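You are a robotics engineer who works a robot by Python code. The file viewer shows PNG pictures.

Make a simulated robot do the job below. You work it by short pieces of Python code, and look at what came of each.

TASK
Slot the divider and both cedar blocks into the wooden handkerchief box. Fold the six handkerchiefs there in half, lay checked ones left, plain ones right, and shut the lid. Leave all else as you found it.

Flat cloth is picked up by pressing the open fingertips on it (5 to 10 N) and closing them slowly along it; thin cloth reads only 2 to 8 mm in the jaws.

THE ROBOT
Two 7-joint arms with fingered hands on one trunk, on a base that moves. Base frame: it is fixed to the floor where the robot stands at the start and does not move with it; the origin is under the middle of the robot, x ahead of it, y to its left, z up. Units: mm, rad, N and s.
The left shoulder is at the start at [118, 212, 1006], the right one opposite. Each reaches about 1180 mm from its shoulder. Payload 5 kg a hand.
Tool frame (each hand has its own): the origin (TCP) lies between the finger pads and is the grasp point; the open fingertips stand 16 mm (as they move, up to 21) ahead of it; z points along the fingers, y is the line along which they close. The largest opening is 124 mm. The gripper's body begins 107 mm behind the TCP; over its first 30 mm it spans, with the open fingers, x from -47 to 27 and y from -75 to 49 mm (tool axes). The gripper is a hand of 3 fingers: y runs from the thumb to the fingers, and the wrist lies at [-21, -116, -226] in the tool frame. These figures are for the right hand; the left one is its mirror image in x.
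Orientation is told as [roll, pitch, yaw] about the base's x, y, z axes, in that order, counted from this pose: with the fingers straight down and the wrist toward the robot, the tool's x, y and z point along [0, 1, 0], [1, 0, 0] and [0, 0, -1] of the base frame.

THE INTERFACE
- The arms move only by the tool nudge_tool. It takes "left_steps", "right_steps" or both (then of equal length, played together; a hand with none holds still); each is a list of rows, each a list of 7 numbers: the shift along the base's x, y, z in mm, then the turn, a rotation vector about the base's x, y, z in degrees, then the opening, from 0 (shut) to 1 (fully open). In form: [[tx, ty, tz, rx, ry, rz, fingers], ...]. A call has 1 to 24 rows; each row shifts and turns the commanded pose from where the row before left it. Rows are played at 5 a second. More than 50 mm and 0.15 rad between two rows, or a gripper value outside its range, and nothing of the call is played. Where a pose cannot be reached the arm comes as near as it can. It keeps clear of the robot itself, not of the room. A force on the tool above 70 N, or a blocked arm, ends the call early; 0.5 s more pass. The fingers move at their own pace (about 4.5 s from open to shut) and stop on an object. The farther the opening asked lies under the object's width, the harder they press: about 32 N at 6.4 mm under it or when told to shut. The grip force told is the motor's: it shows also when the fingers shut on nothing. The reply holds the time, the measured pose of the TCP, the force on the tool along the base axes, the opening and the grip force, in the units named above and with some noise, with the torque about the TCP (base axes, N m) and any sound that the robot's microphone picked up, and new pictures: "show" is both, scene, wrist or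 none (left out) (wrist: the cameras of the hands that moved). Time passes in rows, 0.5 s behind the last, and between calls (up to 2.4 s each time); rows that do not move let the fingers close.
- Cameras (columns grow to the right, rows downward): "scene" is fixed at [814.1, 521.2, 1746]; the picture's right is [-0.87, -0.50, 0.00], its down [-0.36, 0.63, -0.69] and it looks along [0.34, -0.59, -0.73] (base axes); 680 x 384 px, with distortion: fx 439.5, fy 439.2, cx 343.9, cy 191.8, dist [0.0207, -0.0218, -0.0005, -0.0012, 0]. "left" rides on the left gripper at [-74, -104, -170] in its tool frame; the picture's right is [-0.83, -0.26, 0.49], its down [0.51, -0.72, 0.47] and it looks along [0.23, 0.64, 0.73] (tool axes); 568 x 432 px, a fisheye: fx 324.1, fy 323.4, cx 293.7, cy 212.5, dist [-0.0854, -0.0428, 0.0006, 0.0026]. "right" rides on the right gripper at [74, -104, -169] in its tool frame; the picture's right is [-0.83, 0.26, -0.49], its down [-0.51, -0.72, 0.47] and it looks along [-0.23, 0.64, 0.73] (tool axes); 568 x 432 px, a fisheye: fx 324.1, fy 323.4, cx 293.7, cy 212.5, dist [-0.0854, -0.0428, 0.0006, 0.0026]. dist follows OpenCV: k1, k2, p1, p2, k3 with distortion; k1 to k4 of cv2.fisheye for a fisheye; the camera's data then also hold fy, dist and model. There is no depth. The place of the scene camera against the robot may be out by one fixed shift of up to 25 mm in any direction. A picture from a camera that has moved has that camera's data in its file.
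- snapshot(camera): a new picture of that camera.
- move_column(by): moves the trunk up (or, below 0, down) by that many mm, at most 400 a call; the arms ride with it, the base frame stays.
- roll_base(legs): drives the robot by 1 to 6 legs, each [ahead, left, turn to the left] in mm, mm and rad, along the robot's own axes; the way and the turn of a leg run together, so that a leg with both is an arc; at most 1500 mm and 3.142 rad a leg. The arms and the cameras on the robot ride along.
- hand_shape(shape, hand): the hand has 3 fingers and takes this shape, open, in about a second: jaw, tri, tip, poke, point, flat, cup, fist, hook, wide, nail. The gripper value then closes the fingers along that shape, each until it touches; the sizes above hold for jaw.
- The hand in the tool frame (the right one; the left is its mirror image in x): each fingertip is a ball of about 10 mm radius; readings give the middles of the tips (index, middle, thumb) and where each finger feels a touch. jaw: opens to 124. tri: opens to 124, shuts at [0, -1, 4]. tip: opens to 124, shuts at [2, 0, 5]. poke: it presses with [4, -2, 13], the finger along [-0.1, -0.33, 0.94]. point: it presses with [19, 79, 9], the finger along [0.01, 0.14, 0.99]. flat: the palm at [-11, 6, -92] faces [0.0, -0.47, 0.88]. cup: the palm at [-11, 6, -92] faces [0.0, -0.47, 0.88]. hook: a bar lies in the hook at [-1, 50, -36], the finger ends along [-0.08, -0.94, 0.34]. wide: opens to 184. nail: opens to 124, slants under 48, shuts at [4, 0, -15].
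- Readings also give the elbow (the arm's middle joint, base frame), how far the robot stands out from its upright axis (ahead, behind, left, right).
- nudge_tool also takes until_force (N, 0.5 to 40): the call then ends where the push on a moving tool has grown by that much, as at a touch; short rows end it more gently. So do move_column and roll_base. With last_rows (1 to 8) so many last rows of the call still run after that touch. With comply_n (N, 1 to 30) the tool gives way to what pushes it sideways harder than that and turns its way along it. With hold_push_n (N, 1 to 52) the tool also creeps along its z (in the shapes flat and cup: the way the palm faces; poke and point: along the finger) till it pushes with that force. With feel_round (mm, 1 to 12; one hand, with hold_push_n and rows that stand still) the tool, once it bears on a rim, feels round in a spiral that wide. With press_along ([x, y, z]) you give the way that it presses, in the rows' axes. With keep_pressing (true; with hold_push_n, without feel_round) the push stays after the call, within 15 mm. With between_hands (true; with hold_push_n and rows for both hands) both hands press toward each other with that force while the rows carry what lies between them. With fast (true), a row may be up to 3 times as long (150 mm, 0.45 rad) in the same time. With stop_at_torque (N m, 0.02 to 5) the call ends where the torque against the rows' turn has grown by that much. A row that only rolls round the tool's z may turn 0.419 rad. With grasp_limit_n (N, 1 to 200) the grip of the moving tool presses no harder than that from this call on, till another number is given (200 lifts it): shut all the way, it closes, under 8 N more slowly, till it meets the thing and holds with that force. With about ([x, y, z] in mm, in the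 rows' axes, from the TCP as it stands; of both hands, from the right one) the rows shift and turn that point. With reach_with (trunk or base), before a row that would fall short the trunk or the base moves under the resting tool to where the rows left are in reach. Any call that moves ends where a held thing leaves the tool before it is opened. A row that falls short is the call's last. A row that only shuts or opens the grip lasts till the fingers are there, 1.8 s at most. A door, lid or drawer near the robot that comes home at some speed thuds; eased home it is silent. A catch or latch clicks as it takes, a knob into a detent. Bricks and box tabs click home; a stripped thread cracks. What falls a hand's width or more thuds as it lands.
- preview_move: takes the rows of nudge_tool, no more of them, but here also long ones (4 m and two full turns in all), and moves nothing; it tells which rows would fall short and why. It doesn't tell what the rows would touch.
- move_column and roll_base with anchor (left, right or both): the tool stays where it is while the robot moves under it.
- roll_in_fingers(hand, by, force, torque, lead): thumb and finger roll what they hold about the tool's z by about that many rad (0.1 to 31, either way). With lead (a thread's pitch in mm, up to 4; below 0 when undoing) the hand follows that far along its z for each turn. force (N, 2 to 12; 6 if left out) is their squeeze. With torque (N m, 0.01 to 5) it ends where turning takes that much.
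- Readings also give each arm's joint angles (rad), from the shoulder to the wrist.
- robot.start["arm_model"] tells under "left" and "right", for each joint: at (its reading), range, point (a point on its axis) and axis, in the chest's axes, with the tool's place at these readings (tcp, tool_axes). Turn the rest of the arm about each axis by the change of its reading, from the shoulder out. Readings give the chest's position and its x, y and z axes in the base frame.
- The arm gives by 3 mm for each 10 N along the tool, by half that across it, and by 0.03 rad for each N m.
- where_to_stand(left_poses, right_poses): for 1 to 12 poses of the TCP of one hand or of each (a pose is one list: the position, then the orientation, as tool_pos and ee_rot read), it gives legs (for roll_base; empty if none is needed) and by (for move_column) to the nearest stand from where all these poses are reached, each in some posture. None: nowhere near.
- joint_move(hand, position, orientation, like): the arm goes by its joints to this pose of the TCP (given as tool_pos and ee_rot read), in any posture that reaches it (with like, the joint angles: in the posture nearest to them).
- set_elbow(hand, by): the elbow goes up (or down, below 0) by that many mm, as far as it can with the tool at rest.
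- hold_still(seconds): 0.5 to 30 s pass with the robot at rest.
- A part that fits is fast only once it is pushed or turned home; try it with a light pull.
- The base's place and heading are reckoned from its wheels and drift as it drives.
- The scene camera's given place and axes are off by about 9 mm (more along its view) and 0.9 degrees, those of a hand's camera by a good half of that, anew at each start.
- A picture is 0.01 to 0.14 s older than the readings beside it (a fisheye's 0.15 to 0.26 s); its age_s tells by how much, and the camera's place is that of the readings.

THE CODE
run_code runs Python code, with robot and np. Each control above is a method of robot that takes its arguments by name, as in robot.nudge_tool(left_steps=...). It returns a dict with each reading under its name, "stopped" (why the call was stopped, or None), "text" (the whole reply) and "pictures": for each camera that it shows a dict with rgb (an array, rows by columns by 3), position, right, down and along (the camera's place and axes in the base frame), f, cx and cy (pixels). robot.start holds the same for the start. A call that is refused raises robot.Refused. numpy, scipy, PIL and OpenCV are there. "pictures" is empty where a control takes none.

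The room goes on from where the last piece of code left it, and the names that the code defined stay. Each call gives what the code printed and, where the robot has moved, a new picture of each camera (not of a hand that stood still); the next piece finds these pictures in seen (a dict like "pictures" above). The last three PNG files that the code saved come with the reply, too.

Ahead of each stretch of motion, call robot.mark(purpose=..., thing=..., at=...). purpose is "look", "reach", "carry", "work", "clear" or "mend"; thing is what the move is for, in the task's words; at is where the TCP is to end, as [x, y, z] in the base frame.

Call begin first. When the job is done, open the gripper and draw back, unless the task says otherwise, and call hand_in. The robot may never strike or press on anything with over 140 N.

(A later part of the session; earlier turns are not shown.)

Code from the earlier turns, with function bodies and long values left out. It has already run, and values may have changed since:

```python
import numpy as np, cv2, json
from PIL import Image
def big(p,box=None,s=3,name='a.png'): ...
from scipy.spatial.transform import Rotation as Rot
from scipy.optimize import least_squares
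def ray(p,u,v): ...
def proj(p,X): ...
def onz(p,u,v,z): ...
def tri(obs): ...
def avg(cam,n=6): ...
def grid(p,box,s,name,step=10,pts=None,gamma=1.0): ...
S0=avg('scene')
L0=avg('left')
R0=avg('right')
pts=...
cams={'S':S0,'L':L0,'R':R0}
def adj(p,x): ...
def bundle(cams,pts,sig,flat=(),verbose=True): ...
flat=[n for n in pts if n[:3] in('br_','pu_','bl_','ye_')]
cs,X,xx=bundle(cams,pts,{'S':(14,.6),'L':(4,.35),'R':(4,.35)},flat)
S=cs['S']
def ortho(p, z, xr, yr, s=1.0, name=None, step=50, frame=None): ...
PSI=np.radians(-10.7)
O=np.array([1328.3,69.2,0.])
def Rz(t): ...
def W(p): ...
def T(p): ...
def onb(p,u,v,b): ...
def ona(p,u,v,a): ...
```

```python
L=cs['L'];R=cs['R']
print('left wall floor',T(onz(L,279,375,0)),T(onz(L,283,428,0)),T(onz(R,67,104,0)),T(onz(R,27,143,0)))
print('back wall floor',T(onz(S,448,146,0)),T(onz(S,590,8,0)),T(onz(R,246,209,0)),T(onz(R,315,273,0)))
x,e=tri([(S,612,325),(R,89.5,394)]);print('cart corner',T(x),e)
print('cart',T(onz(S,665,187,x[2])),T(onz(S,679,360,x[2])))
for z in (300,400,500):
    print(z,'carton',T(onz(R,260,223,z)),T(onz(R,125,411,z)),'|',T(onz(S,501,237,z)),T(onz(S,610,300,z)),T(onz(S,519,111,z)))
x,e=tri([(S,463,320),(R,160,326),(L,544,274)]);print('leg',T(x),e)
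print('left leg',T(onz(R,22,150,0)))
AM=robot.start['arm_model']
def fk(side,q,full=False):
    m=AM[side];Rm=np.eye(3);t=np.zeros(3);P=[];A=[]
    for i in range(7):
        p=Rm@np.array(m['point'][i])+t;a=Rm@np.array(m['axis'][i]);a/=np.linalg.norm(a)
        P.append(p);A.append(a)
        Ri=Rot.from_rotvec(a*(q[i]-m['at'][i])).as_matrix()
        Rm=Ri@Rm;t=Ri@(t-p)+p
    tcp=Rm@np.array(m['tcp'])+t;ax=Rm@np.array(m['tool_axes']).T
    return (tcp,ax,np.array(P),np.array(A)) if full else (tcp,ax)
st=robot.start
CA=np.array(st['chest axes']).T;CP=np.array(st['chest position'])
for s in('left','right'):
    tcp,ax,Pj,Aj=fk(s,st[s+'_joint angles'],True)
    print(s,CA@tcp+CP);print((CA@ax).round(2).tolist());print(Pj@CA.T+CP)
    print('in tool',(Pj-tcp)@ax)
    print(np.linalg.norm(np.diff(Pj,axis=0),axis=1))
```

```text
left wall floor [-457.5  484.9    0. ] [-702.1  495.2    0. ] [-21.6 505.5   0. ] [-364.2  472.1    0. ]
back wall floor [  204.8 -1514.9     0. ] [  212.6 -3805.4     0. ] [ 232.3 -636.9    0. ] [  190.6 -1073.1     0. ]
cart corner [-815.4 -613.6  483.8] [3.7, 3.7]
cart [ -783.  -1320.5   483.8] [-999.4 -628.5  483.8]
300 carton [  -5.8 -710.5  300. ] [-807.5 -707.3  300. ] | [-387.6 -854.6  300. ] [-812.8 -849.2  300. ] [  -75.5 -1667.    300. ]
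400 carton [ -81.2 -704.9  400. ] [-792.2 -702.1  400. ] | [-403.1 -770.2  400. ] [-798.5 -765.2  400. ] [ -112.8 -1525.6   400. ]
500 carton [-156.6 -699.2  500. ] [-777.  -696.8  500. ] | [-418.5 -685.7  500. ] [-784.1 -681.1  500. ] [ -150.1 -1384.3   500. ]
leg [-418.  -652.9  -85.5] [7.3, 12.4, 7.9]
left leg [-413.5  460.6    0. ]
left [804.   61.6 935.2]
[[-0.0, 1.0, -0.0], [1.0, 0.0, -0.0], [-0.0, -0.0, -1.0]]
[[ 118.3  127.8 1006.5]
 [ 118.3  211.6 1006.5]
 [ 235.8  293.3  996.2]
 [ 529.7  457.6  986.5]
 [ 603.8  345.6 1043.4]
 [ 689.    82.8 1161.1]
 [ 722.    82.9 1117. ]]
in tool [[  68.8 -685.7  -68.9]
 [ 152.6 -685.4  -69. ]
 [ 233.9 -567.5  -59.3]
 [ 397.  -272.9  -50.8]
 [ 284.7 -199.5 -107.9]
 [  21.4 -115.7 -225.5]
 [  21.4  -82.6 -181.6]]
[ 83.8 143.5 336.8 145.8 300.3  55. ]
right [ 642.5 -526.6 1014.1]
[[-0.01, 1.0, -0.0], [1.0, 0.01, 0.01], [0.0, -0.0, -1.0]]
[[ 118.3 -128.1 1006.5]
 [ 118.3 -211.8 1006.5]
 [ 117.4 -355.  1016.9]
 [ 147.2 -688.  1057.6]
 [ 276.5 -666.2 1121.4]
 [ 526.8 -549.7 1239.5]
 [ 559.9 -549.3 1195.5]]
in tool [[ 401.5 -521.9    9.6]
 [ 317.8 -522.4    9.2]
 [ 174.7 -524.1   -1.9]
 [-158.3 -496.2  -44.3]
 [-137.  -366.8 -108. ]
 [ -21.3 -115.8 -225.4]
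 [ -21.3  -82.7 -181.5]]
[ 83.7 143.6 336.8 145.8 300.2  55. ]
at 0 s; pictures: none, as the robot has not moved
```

```python
R0m=np.array([[0,1,0],[1,0,0],[0,0,-1.]]).T
def rpy2R(r): return Rot.from_euler('xyz',r).as_matrix()@R0m
def R2rpy(Rm): return Rot.from_matrix(Rm@R0m.T).as_euler('xyz')
def ori(yaw=0,pitch=0,roll=0):
    # table-frame yaw (deg); pitch>0: fingers point toward tool +y (wrist goes back); roll about the closing line
    return Rz(PSI+np.radians(yaw))@Rot.from_euler('y',-np.radians(pitch)).as_matrix()@Rot.from_euler('x',np.radians(roll)).as_matrix()@R0m
def pose(p,Rm): return [float(v) for v in np.r_[W(p),R2rpy(Rm)]]
for name,kw in dict(
 div=dict(right_poses=[pose([170,-423,850],ori(-4,20))]),
 all_r=dict(right_poses=[pose([170,-423,850],ori(-4,20)),pose([0,0,860],ori(90)),pose([0,-177,860],ori(0)),pose([0,177,860],ori(0))]),
 far=dict(right_poses=[pose([400,-200,850],ori(0,0))]),
 far2=dict(right_poses=[pose([600,-200,850],ori(0,0))]),
 far3=dict(right_poses=[pose([800,-200,850],ori(0,0))]),
 ).items():
    r=robot.where_to_stand(**kw);print(name,r['text'])
r=robot.preview_move(right_steps=[[100,100,0,0,0,0,1],[400,0,0,0,0,0,1]]);print(r)
```

```text
div legs: [[375.0, -75.0, 0.0]]
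by: 0.0
all_r legs: [[450.0, 75.0, 0.0], [0.0, 0.0, 0.262]]
by: 0.0
far legs: [[750.0, 0.0, 0.0]]
by: 0.0
far2 legs: [[900.0, 150.0, 0.0], [0.0, 0.0, 0.262]]
by: 0.0
far3 legs: [[1050.0, -75.0, 0.0], [0.0, 0.0, 0.262]]
by: 0.0
{'stopped': None, 'text': 'right hand would fall short: row 2 (row 2: joint 2 at its end (1 is at the shoulder); short by 78.0 mm and 0.0 rad; no clear posture reaches the last pose from here; it does with the base 200.0 mm ahead and 0.0 to the left; with reach_with the robot looks for a place from which the rows are in reach)\nright fingertips at the last pose, as now bent (base frame): [[1213.0, -417.0, 1009.0], [1214.0, -442.0, 1008.0], [1070.0, -427.0, 1012.0]]', 'right hand would fall short': 'row 2 (row 2: joint 2 at its end (1 is at the shoulder); short by 78.0 mm and 0.0 rad; no clear posture reaches the last pose from here; it does with the base 200.0 mm ahead and 0.0 to the left; with reach_with the robot looks for a place from which the rows are in reach)', 'right fingertips at the last pose, as now bent (base frame)': [[1213.0, -417.0, 1009.0], [1214.0, -442.0, 1008.0], [1070.0, -427.0, 1012.0]], 'pictures': {}}
at 0 s; pictures: scene
```

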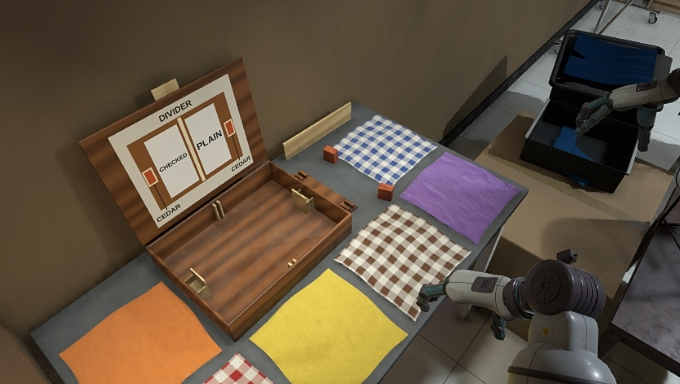

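```python
CA0=CA.copy();CP0=CP-np.array([2.1,-2.9,0])
def chest(stand,dz=0):
    # stand=(a,b,heading deg in table frame)
    h=PSI+np.radians(stand[2]);B=W([stand[0],stand[1],0])
    return Rz(h)@CA0,Rz(h)@CP0+B+[0,0,dz]
def ik(side,pw,Rw,ch,q0,elb=None,it=120):
    Cm,Cp=ch;pt=Cm.T@(pw-Cp);Rt=Cm.T@Rw;q=np.array(q0,float);rg=np.array(AM[side]['range'])
    for k in range(it):
        tcp,ax,Pj,Aj=fk(side,q,True)
        e=np.r_[(pt-tcp)/300,Rot.from_matrix(Rt@ax.T).as_rotvec()]
        J=np.vstack([np.cross(Aj,tcp-Pj).T/300,Aj.T])
        if np.linalg.norm(e)<1e-3: break
        e=e*min(1,.4/np.linalg.norm(e))
        free=np.ones(7)
        for _ in range(2):
            Jf=J*free;dq=Jf.T@np.linalg.solve(Jf@Jf.T+1e-3*np.eye(6),e)
            bad=((q+dq<rg[:,0]+.03)|(q+dq>rg[:,1]-.03));free[bad]=0
        q=np.clip(q+dq,rg[:,0]+.03,rg[:,1]-.03)
    tcp,ax,Pj,Aj=fk(side,q,True)
    err=np.linalg.norm(pt-tcp)+300*np.linalg.norm(Rot.from_matrix(Rt@ax.T).as_rotvec())
    return q,err,T(Pj@Cm.T+Cp)
qL=np.array(st['left_joint angles']);qR=np.array(st['right_joint angles'])
import time;t0=time.time()
def chk(side,p,Rm,stand,q0=None):
    q,e,Pj=ik(side,W(p),Rm,chest(stand),q0 if q0 is not None else (qL if side=='left' else qR))
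    print(side[0],p,'err %.0f'%e,'q',q.round(2).tolist(),'elb',Pj[3].round(),'wr',Pj[5].round());return q
for stand in [(-800,-200,0),(-750,-200,10)]:
    print(stand)
    chk('right',[170,-423,850],ori(-4,22),stand)
    chk('right',[0,0,860],ori(90),stand)
    chk('right',[0,-177,860],ori(0),stand)
    chk('right',[0,177,860],ori(0),stand)
    chk('left',[0,177,860],ori(0),stand)
    chk('left',[-90,137,815],ori(90),stand);chk('right',[90,137,815],ori(90),stand)
    chk('left',[-90,137,815],ori(-90),stand);chk('left',[90,137,815],ori(-90),stand)
    chk('left',[90,-137,815],ori(-90),stand);chk('right',[-90,-137,815],ori(-90),stand)
print(time.time()-t0)
# wrist size from the scene picture
tcp,ax,Pj,Aj=fk('left',qL,True);Pw=Pj@CA.T+CP;Aw=Aj@CA.T
pp=[Pw[5]+Aw[5]*s for s in(-60,-30,0,30,60)]+[Pw[6],CA@tcp+CP,Pw[4],L0['position']]
print(Aw[5],Aw[4],np.linalg.norm(Pw[5]-S['position']))
grid(S0,(400,230,640,384),6,'a.png',pts=proj(S,pp),gamma=.7)
```

```text
(-800, -200, 0)
r [170, -423, 850] err 0 q [-0.27, 2.51, 0.7, 1.7, 0.74, -0.7, 1.71] elb [-339. -674. 1208.] wr [ -23. -431. 1016.]
r [0, 0, 860] err 826 q [-1.12, 2.53, 2.54, 1.62, 0.93, -1.94, 0.01] elb [-285. -665.  934.] wr [ -45. -465. 1248.]
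r [0, -177, 860] err 137 q [-0.61, 2.51, 1.43, 1.87, 1.1, -1.4, 1.46] elb [-290. -664. 1105.] wr [-102. -263. 1089.]
r [0, 177, 860] err 895 q [0.53, 2.41, 0.47, 2.36, 0.88, -0.55, 2.94] elb [-589. -718. 1362.] wr [-314. -411. 1199.]
l [0, 177, 860] err 0 q [1.97, 1.15, -1.03, 1.88, 1.13, -1.35, 0.67] elb [-466.  439.  959.] wr [-116.  198. 1085.]
l [-90, 137, 815] err 0 q [2.72, 0.88, -2.07, 1.96, 1.43, -1.88, 2.54] elb [-379.  362. 1135.] wr [-111.   21. 1040.]
r [90, 137, 815] err 416 q [-0.74, 2.53, 1.27, 1.72, 2.83, -0.29, -1.41] elb [-274. -655. 1049.] wr [ -43. -291.  947.]
l [-90, 137, 815] err 0 q [1.87, 1.12, -0.97, 1.7, 1.98, -1.49, -1.01] elb [-459.  432.  933.] wr [ -69.  253. 1041.]
l [90, 137, 815] err 0 q [2.06, 0.75, -1.05, 1.06, 1.87, -1.63, -1.24] elb [-317.  317.  946.] wr [ 111.  253. 1041.]
l [90, -137, 815] err 0 q [2.07, 0.49, -1.11, 1.21, 1.77, -1.43, -0.89] elb [-252.  209.  934.] wr [ 111.  -21. 1041.]
r [-90, -137, 815] err 276 q [-0.89, 2.44, 1.72, 2.1, 1.42, -1.98, 2.84] elb [-296. -691. 1003.] wr [-185. -266. 1061.]
(-750, -200, 10)
r [170, -423, 850] err 0 q [-0.06, 2.21, 0.52, 1.95, 0.66, -0.82, 1.72] elb [-309. -714. 1202.] wr [ -23. -431. 1016.]
r [0, 0, 860] err 270 q [-0.23, 2.52, 0.85, 1.67, 2.31, -0.55, -0.45] elb [-220. -578. 1228.] wr [  53. -252. 1105.]
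r [0, -177, 860] err 0 q [-0.11, 2.53, 0.83, 2.09, 1.29, -1.05, 1.68] elb [-248. -578. 1270.] wr [-116. -198. 1085.]
r [0, 177, 860] err 925 q [-1.12, 2.51, 1.77, 2.36, 2.83, 1.92, 2.97] elb [-165. -567.  912.] wr [-259. -140.  984.]
l [0, 177, 860] err 0 q [2.01, 0.97, -1.06, 1.92, 1.11, -1.4, 0.7] elb [-451.  453.  947.] wr [-116.  198. 1085.]
l [-90, 137, 815] err 0 q [2.59, 0.72, -1.89, 1.99, 1.42, -1.94, 2.58] elb [-361.  379. 1117.] wr [-111.   21. 1041.]
r [90, 137, 815] err 946 q [0.34, 2.53, 0.06, 1.78, 2.64, 0.02, -0.47] elb [-382. -626. 1360.] wr [   2. -505. 1178.]
l [-90, 137, 815] err 0 q [1.91, 0.94, -1.01, 1.75, 1.95, -1.5, -0.95] elb [-448.  446.  917.] wr [ -69.  253. 1041.]
l [90, 137, 815] err 0 q [2.07, 0.59, -1.09, 1.13, 1.87, -1.61, -1.19] elb [-311.  340.  940.] wr [ 111.  253. 1041.]
l [90, -137, 815] err 0 q [2.07, 0.31, -1.14, 1.26, 1.76, -1.42, -0.85] elb [-240.  224.  929.] wr [ 111.  -21. 1041.]
r [-90, -137, 815] err 214 q [-0.78, 2.36, 1.59, 2.05, 1.55, -1.98, 2.76] elb [-187. -629. 1040.] wr [ -97. -196. 1064.]
0.3024885654449463
[-0.7 -0.5 -0.5] [-0.3  0.9 -0.4] 726.7140984220325
at 0 s; pictures: a.png
```

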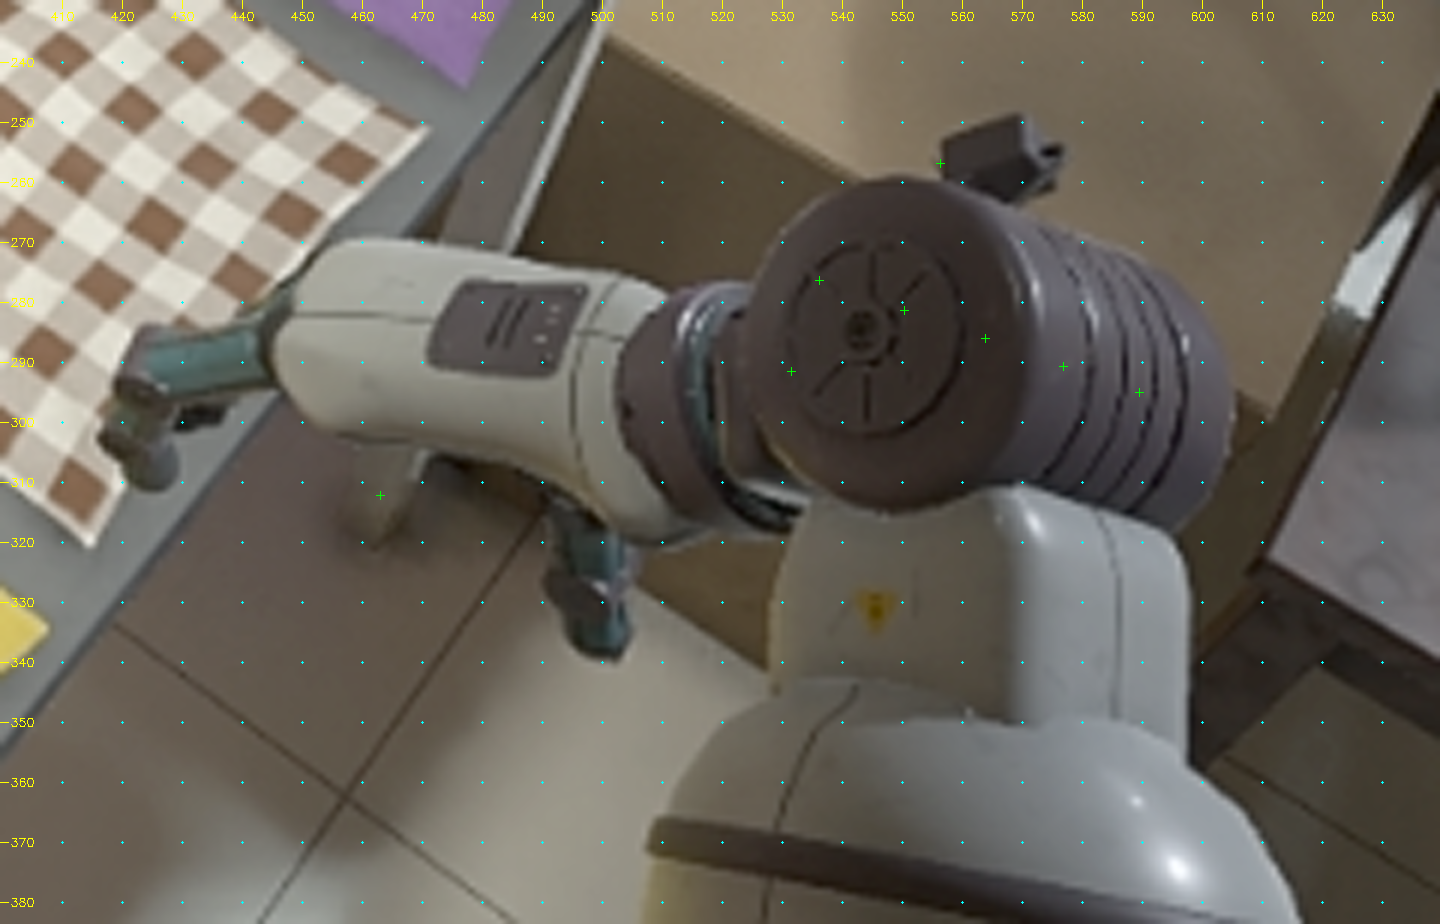

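```python
print(fk('right',qL)[0],fk('left',qL)[0])
qM=np.array([2.0,0.9,-1.0,1.8,1.1,-1.4,0.7])
def chk(side,p,Rm,stand,q0=None):
    q,e,Pj=ik(side,W(p),Rm,chest(stand),q0 if q0 is not None else qM)
    print(side[0],p,'err %.0f'%e,'q',q.round(2).tolist(),'elb',Pj[3].round(),'wr',Pj[5].round());return q
for stand in [(-800,-200,0),(-780,-200,10)]:
    print(stand)
    chk('right',[170,-423,850],ori(-4,22),stand)
    chk('right',[0,0,860],ori(90),stand)
    chk('right',[0,-177,860],ori(0),stand)
    chk('right',[0,177,860],ori(0),stand)
    chk('right',[90,137,815],ori(90),stand)
    chk('right',[-90,137,815],ori(90),stand)
    chk('right',[-90,-137,815],ori(-90),stand)
    chk('right',[-90,-137,815],ori(90),stand)
    chk('right',[90,-137,815],ori(90),stand)
    chk('right',[-392,-502,815],ori(90),stand)
    chk('left',[-212,-502,815],ori(-90),stand)
    chk('right',[-110,-510,815],ori(90),stand)
    chk('left',[70,-510,815],ori(-90),stand)
    chk('right',[70,-510,815],ori(90),stand)
    chk('left',[-110,-510,815],ori(-90),stand)
print(proj(S,W([[-500,-200,300],[-500,-200,0],[-500,-450,300],[-700,-450,300]])))
```

```text
[590.2 -61.8 387.8] [590.1  61.6 387.6]
(-800, -200, 0)
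r [170, -423, 850] err 0 q [1.93, 0.78, -1.07, 1.7, 0.55, -1.19, 0.95] elb [-336. -723.  903.] wr [ -23. -431. 1016.]
r [0, 0, 860] err 0 q [2.1, 0.18, -1.11, 1.33, 1.59, -1.36, -0.49] elb [-212. -463.  939.] wr [  21. -116. 1085.]
r [0, -177, 860] err 0 q [2.08, 0.47, -1.17, 1.85, 0.86, -1.71, 1.18] elb [-247. -595.  938.] wr [-116. -198. 1085.]
r [0, 177, 860] err 0 q [2.19, -0.24, -1.28, 1.18, 0.74, -1.66, 1.27] elb [-228. -260.  982.] wr [-116.  156. 1085.]
r [90, 137, 815] err 0 q [2.18, -0.26, -1.12, 0.56, 1.59, -1.3, -0.84] elb [-230. -256.  982.] wr [ 111.   21. 1040.]
r [-90, 137, 815] err 0 q [2.05, 0.01, -1.21, 1.4, 1.45, -1.26, -0.27] elb [-214. -379.  916.] wr [ -69.   21. 1040.]
r [-90, -137, 815] err 0 q [2.58, 0.13, -1.87, 1.6, 1.76, -1.95, 2.95] elb [-224. -437. 1142.] wr [-111.  -21. 1040.]
r [-90, -137, 815] err 0 q [1.97, 0.52, -1.1, 1.78, 1.62, -1.33, -0.4] elb [-268. -620.  893.] wr [ -69. -253. 1040.]
r [90, -137, 815] err 0 q [2.07, 0.3, -1.09, 1.15, 1.67, -1.4, -0.79] elb [-224. -520.  927.] wr [ 111. -253. 1040.]
r [-392, -502, 815] err 0 q [1.65, 1.77, -0.92, 2.46, 2.21, -1.11, -0.99] elb [-724. -884. 1062.] wr [-371. -618. 1040.]
l [-212, -502, 815] err 0 q [2.02, 0.11, -1.24, 1.78, 1.36, -1.27, 0.02] elb [-217.   32.  898.] wr [-191. -386. 1040.]
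r [-110, -510, 815] err 0 q [1.82, 1.12, -0.91, 1.78, 1.96, -1.47, -0.95] elb [-465. -828.  925.] wr [ -89. -626. 1040.]
l [70, -510, 815] err 0 q [2.14, -0.15, -1.14, 0.79, 1.57, -1.3, -0.72] elb [-217.  -87.  959.] wr [  91. -394. 1041.]
r [70, -510, 815] err 0 q [2.01, 0.77, -1.0, 1.18, 1.85, -1.62, -1.17] elb [-327. -721.  931.] wr [  91. -626. 1040.]
l [-110, -510, 815] err 0 q [2.04, 0.06, -1.21, 1.5, 1.44, -1.26, -0.22] elb [-214.   10.  910.] wr [ -89. -394. 1040.]
(-780, -200, 10)
r [170, -423, 850] err 0 q [1.85, 1.07, -1.01, 1.86, 0.58, -1.2, 1.03] elb [-322. -744.  920.] wr [ -23. -431. 1016.]
r [0, 0, 860] err 0 q [2.05, 0.44, -1.07, 1.55, 1.58, -1.35, -0.37] elb [-167. -484.  926.] wr [  21. -116. 1086.]
r [0, -177, 860] err 0 q [2.05, 0.71, -1.12, 2.02, 0.89, -1.77, 1.25] elb [-208. -605.  936.] wr [-116. -198. 1085.]
r [0, 177, 860] err 0 q [2.16, -0.0, -1.25, 1.4, 0.74, -1.78, 1.37] elb [-166. -268.  965.] wr [-116.  156. 1085.]
r [90, 137, 815] err 0 q [2.1, 0.09, -1.12, 0.98, 1.54, -1.29, -0.6] elb [-159. -316.  942.] wr [ 111.   21. 1040.]
r [-90, 137, 815] err 0 q [2.02, 0.25, -1.17, 1.6, 1.41, -1.26, -0.14] elb [-161. -390.  904.] wr [ -69.   21. 1040.]
r [-90, -137, 815] err 0 q [2.94, 0.17, -2.33, 1.78, 2.07, -1.58, 2.93] elb [-236. -372. 1281.] wr [-111.  -21. 1040.]
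r [-90, -137, 815] err 0 q [1.91, 0.78, -1.04, 1.95, 1.63, -1.3, -0.32] elb [-236. -637.  897.] wr [ -69. -253. 1040.]
r [90, -137, 815] err 0 q [2.0, 0.59, -1.05, 1.39, 1.68, -1.38, -0.68] elb [-189. -553.  915.] wr [ 111. -253. 1040.]
r [-392, -502, 815] err 34 q [1.92, 2.07, -1.24, 2.45, 2.32, -1.16, -1.17] elb [-733. -847. 1086.] wr [-347. -637. 1038.]
l [-212, -502, 815] err 0 q [2.03, -0.1, -1.28, 1.7, 1.38, -1.25, -0.02] elb [-234.   33.  905.] wr [-191. -386. 1040.]
r [-110, -510, 815] err 0 q [1.68, 1.47, -0.87, 1.91, 2.1, -1.34, -1.01] elb [-473. -839.  984.] wr [ -89. -626. 1040.]
l [70, -510, 815] err 79 q [2.41, -0.31, -1.82, 0.68, 2.34, -1.01, -0.83] elb [-236.  -66. 1059.] wr [ 101. -353. 1036.]
r [70, -510, 815] err 0 q [1.89, 1.08, -0.92, 1.36, 1.92, -1.57, -1.12] elb [-321. -746.  933.] wr [  91. -626. 1040.]
l [-110, -510, 815] err 0 q [2.06, -0.15, -1.25, 1.41, 1.46, -1.25, -0.26] elb [-232.    6.  918.] wr [ -89. -394. 1041.]
[[436.1 384.4]
 [424.1 413.7]
 [475.8 326.9]
 [531.4 365. ]]
at 0 s; pictures: none, as the robot has not moved
```

```python
last=dict(robot.start)
def upd(r):
    global last
    last={**last,**{k:v for k,v in r.items() if k!='pictures'}};return r
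def brief(r,sides=('left','right')):
    print('t',r.get('t'),'stopped:',r.get('stopped'))
    for s in sides:
        if s+'_tool_pos' not in r: continue
        print(' ',s[0],'T',T(r[s+'_tool_pos']),'rpy',np.degrees(r[s+'_ee_rot'])-[0,0,np.degrees(PSI)],'F',np.array(r[s+'_ft_force'])@Rz(PSI),'open',r[s+'_opening'],'grip',r[s+'_finger_force'],'elb',T(r[s+'_elbow']).round(),'q',np.round(r[s+'_joint angles'],2).tolist())
    known=('t:','left_tool','left_ee','left_ft','left_wrist_t','left_open','left_finger_f','left_shape','left_fingertips','left_joint','left_elbow','right_tool','right_ee','right_ft','right_wrist_t','right_open','right_finger_f','right_shape','right_fingertips','right_joint','right_elbow','trunk travel','robot x','stands out','chest')
    for l in r['text'].split('\n'):
        if not l.startswith(known): print('   |',l)
def drive_to(a,b,hd):
    x,y,h=last['robot x, y, heading'];tg=W([a,b,0]);th=PSI+np.radians(hd)-h
    d=Rz(-h-th/2)@np.array([tg[0]-x,tg[1]-y,0])/np.sinc(th/2/np.pi)
    return upd(robot.roll_base(legs=[[float(d[0]),float(d[1]),float(th)]]))
robot.mark(purpose='reach',thing='divider',at=[float(v) for v in W([170,-423,850])])
r=upd(robot.move_column(by=90));print(r['text'])
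```

```text
t: 1.7
left_tool_pos: [805.3, 62.2, 1022.5]
left_ee_rot: [0.0, 0.002, 0.003]
left_ft_force: [0.3, -0.2, 0.3]
left_wrist_torque: [0.04, 0.07, 0.01]
left_opening: 123.7
left_finger_force: 0.0
left_shape: jaw
left_fingertips: [[-9.0, 71.0, 3.3], [16.1, 72.1, 4.6], [-0.4, -72.0, 1.5]]
left_joint angles: [1.833, 0.414, -0.74, 1.813, 0.71, -1.929, 0.838]
left_elbow: [524.9, 382.0, 965.2]
right_tool_pos: [643.8, -526.4, 1101.6]
right_ee_rot: [0.005, 0.003, 0.005]
right_ft_force: [0.2, -0.1, -0.1]
right_wrist_torque: [-0.01, 0.01, 0.01]
right_opening: 123.7
right_finger_force: 0.1
right_shape: jaw
right_fingertips: [[9.1, 71.5, 4.2], [-15.6, 71.6, 5.2], [-0.5, -72.5, 1.6]]
right_joint angles: [0.693, 1.761, 0.286, 1.901, 1.639, -1.241, 0.396]
right_elbow: [124.1, -680.2, 1201.1]
trunk travel left (down, up): [-287.0, 276.0]
robot x, y, heading: [2.2, -2.9, -0.002]
stands out: [900.0, 300.0, 470.0, 760.0]
chest position: [81.5, -0.1, 1109.4]
chest axes: [[0.8127, 0.0003, -0.5826], [-0.0002, 1.0, 0.0002], [0.5826, 0.0, 0.8127]]
at 2 s; pictures: scene, right, left
```

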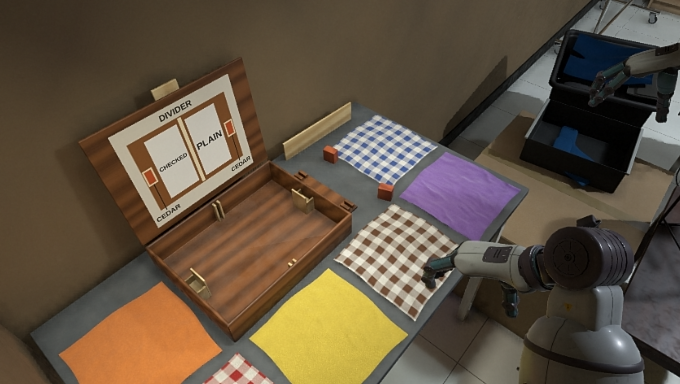

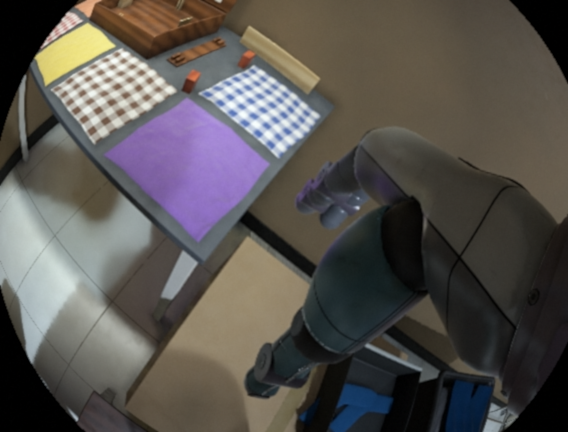

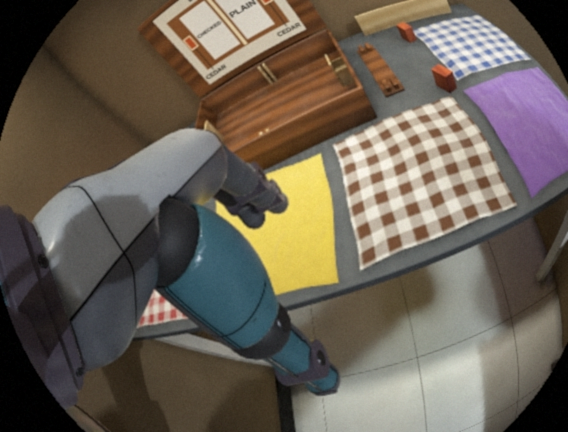

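```python
L1=avg('left');R1=avg('right');S1=avg('scene')
r=drive_to(-810,-235,0);brief(r);print(r['robot x, y, heading'],r['stands out'])
```

```text
t 5.0 stopped: None
  l T [  -9.3 -160.1 1023.6] rpy [0.  0.2 0.6] F [ 0.2  0.  -0.2] open 123.7 grip 0.1 elb [-291.  158.  966.] q [1.83, 0.41, -0.74, 1.81, 0.71, -1.93, 0.84]
  r T [-166.6 -749.4 1102.6] rpy [0.3 0.2 0.8] F [ 0.4  0.1 -0.1] open 123.7 grip 0.0 elb [-685. -907. 1200.] q [0.7, 1.76, 0.29, 1.9, 1.64, -1.24, 0.4]
[488.4, -4.4, -0.174] [900.0, 300.0, 470.0, 760.0]
at 5 s; pictures: scene, right, left
```

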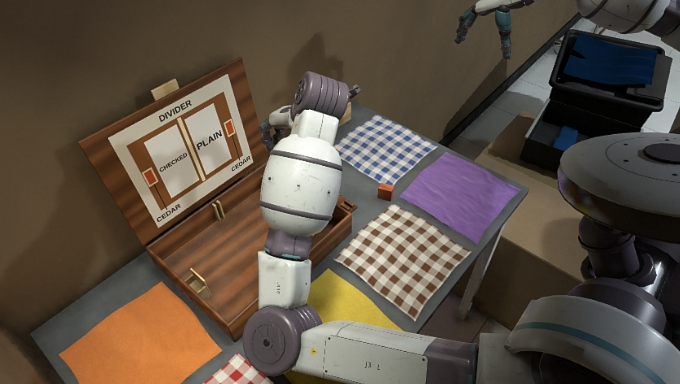

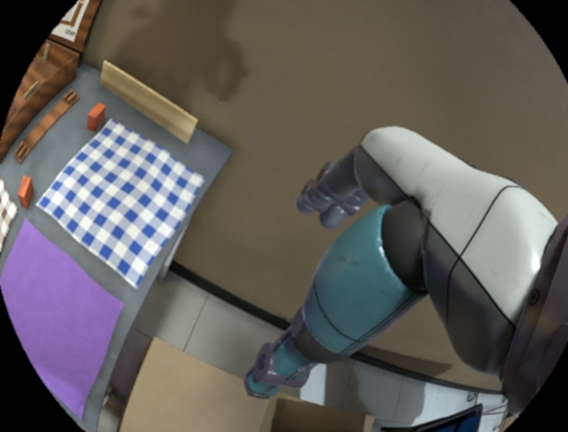

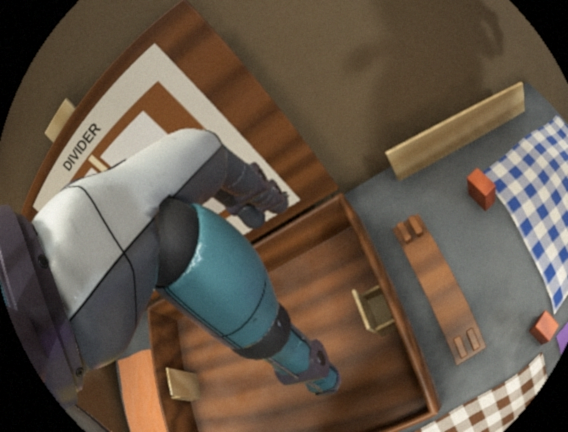

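```python
L2=avg('left');R2=avg('right');S2=avg('scene');st2=dict(last)
grid(L2,(320,60,568,260),6,'a.png',gamma=.8)
grid(L2,(330,250,568,432),6,'b.png',gamma=.8)
grid(R2,(0,20,250,300),5.5,'c.png',gamma=.8)
```

```text
at 5 s; pictures: a.png, b.png, c.png
```

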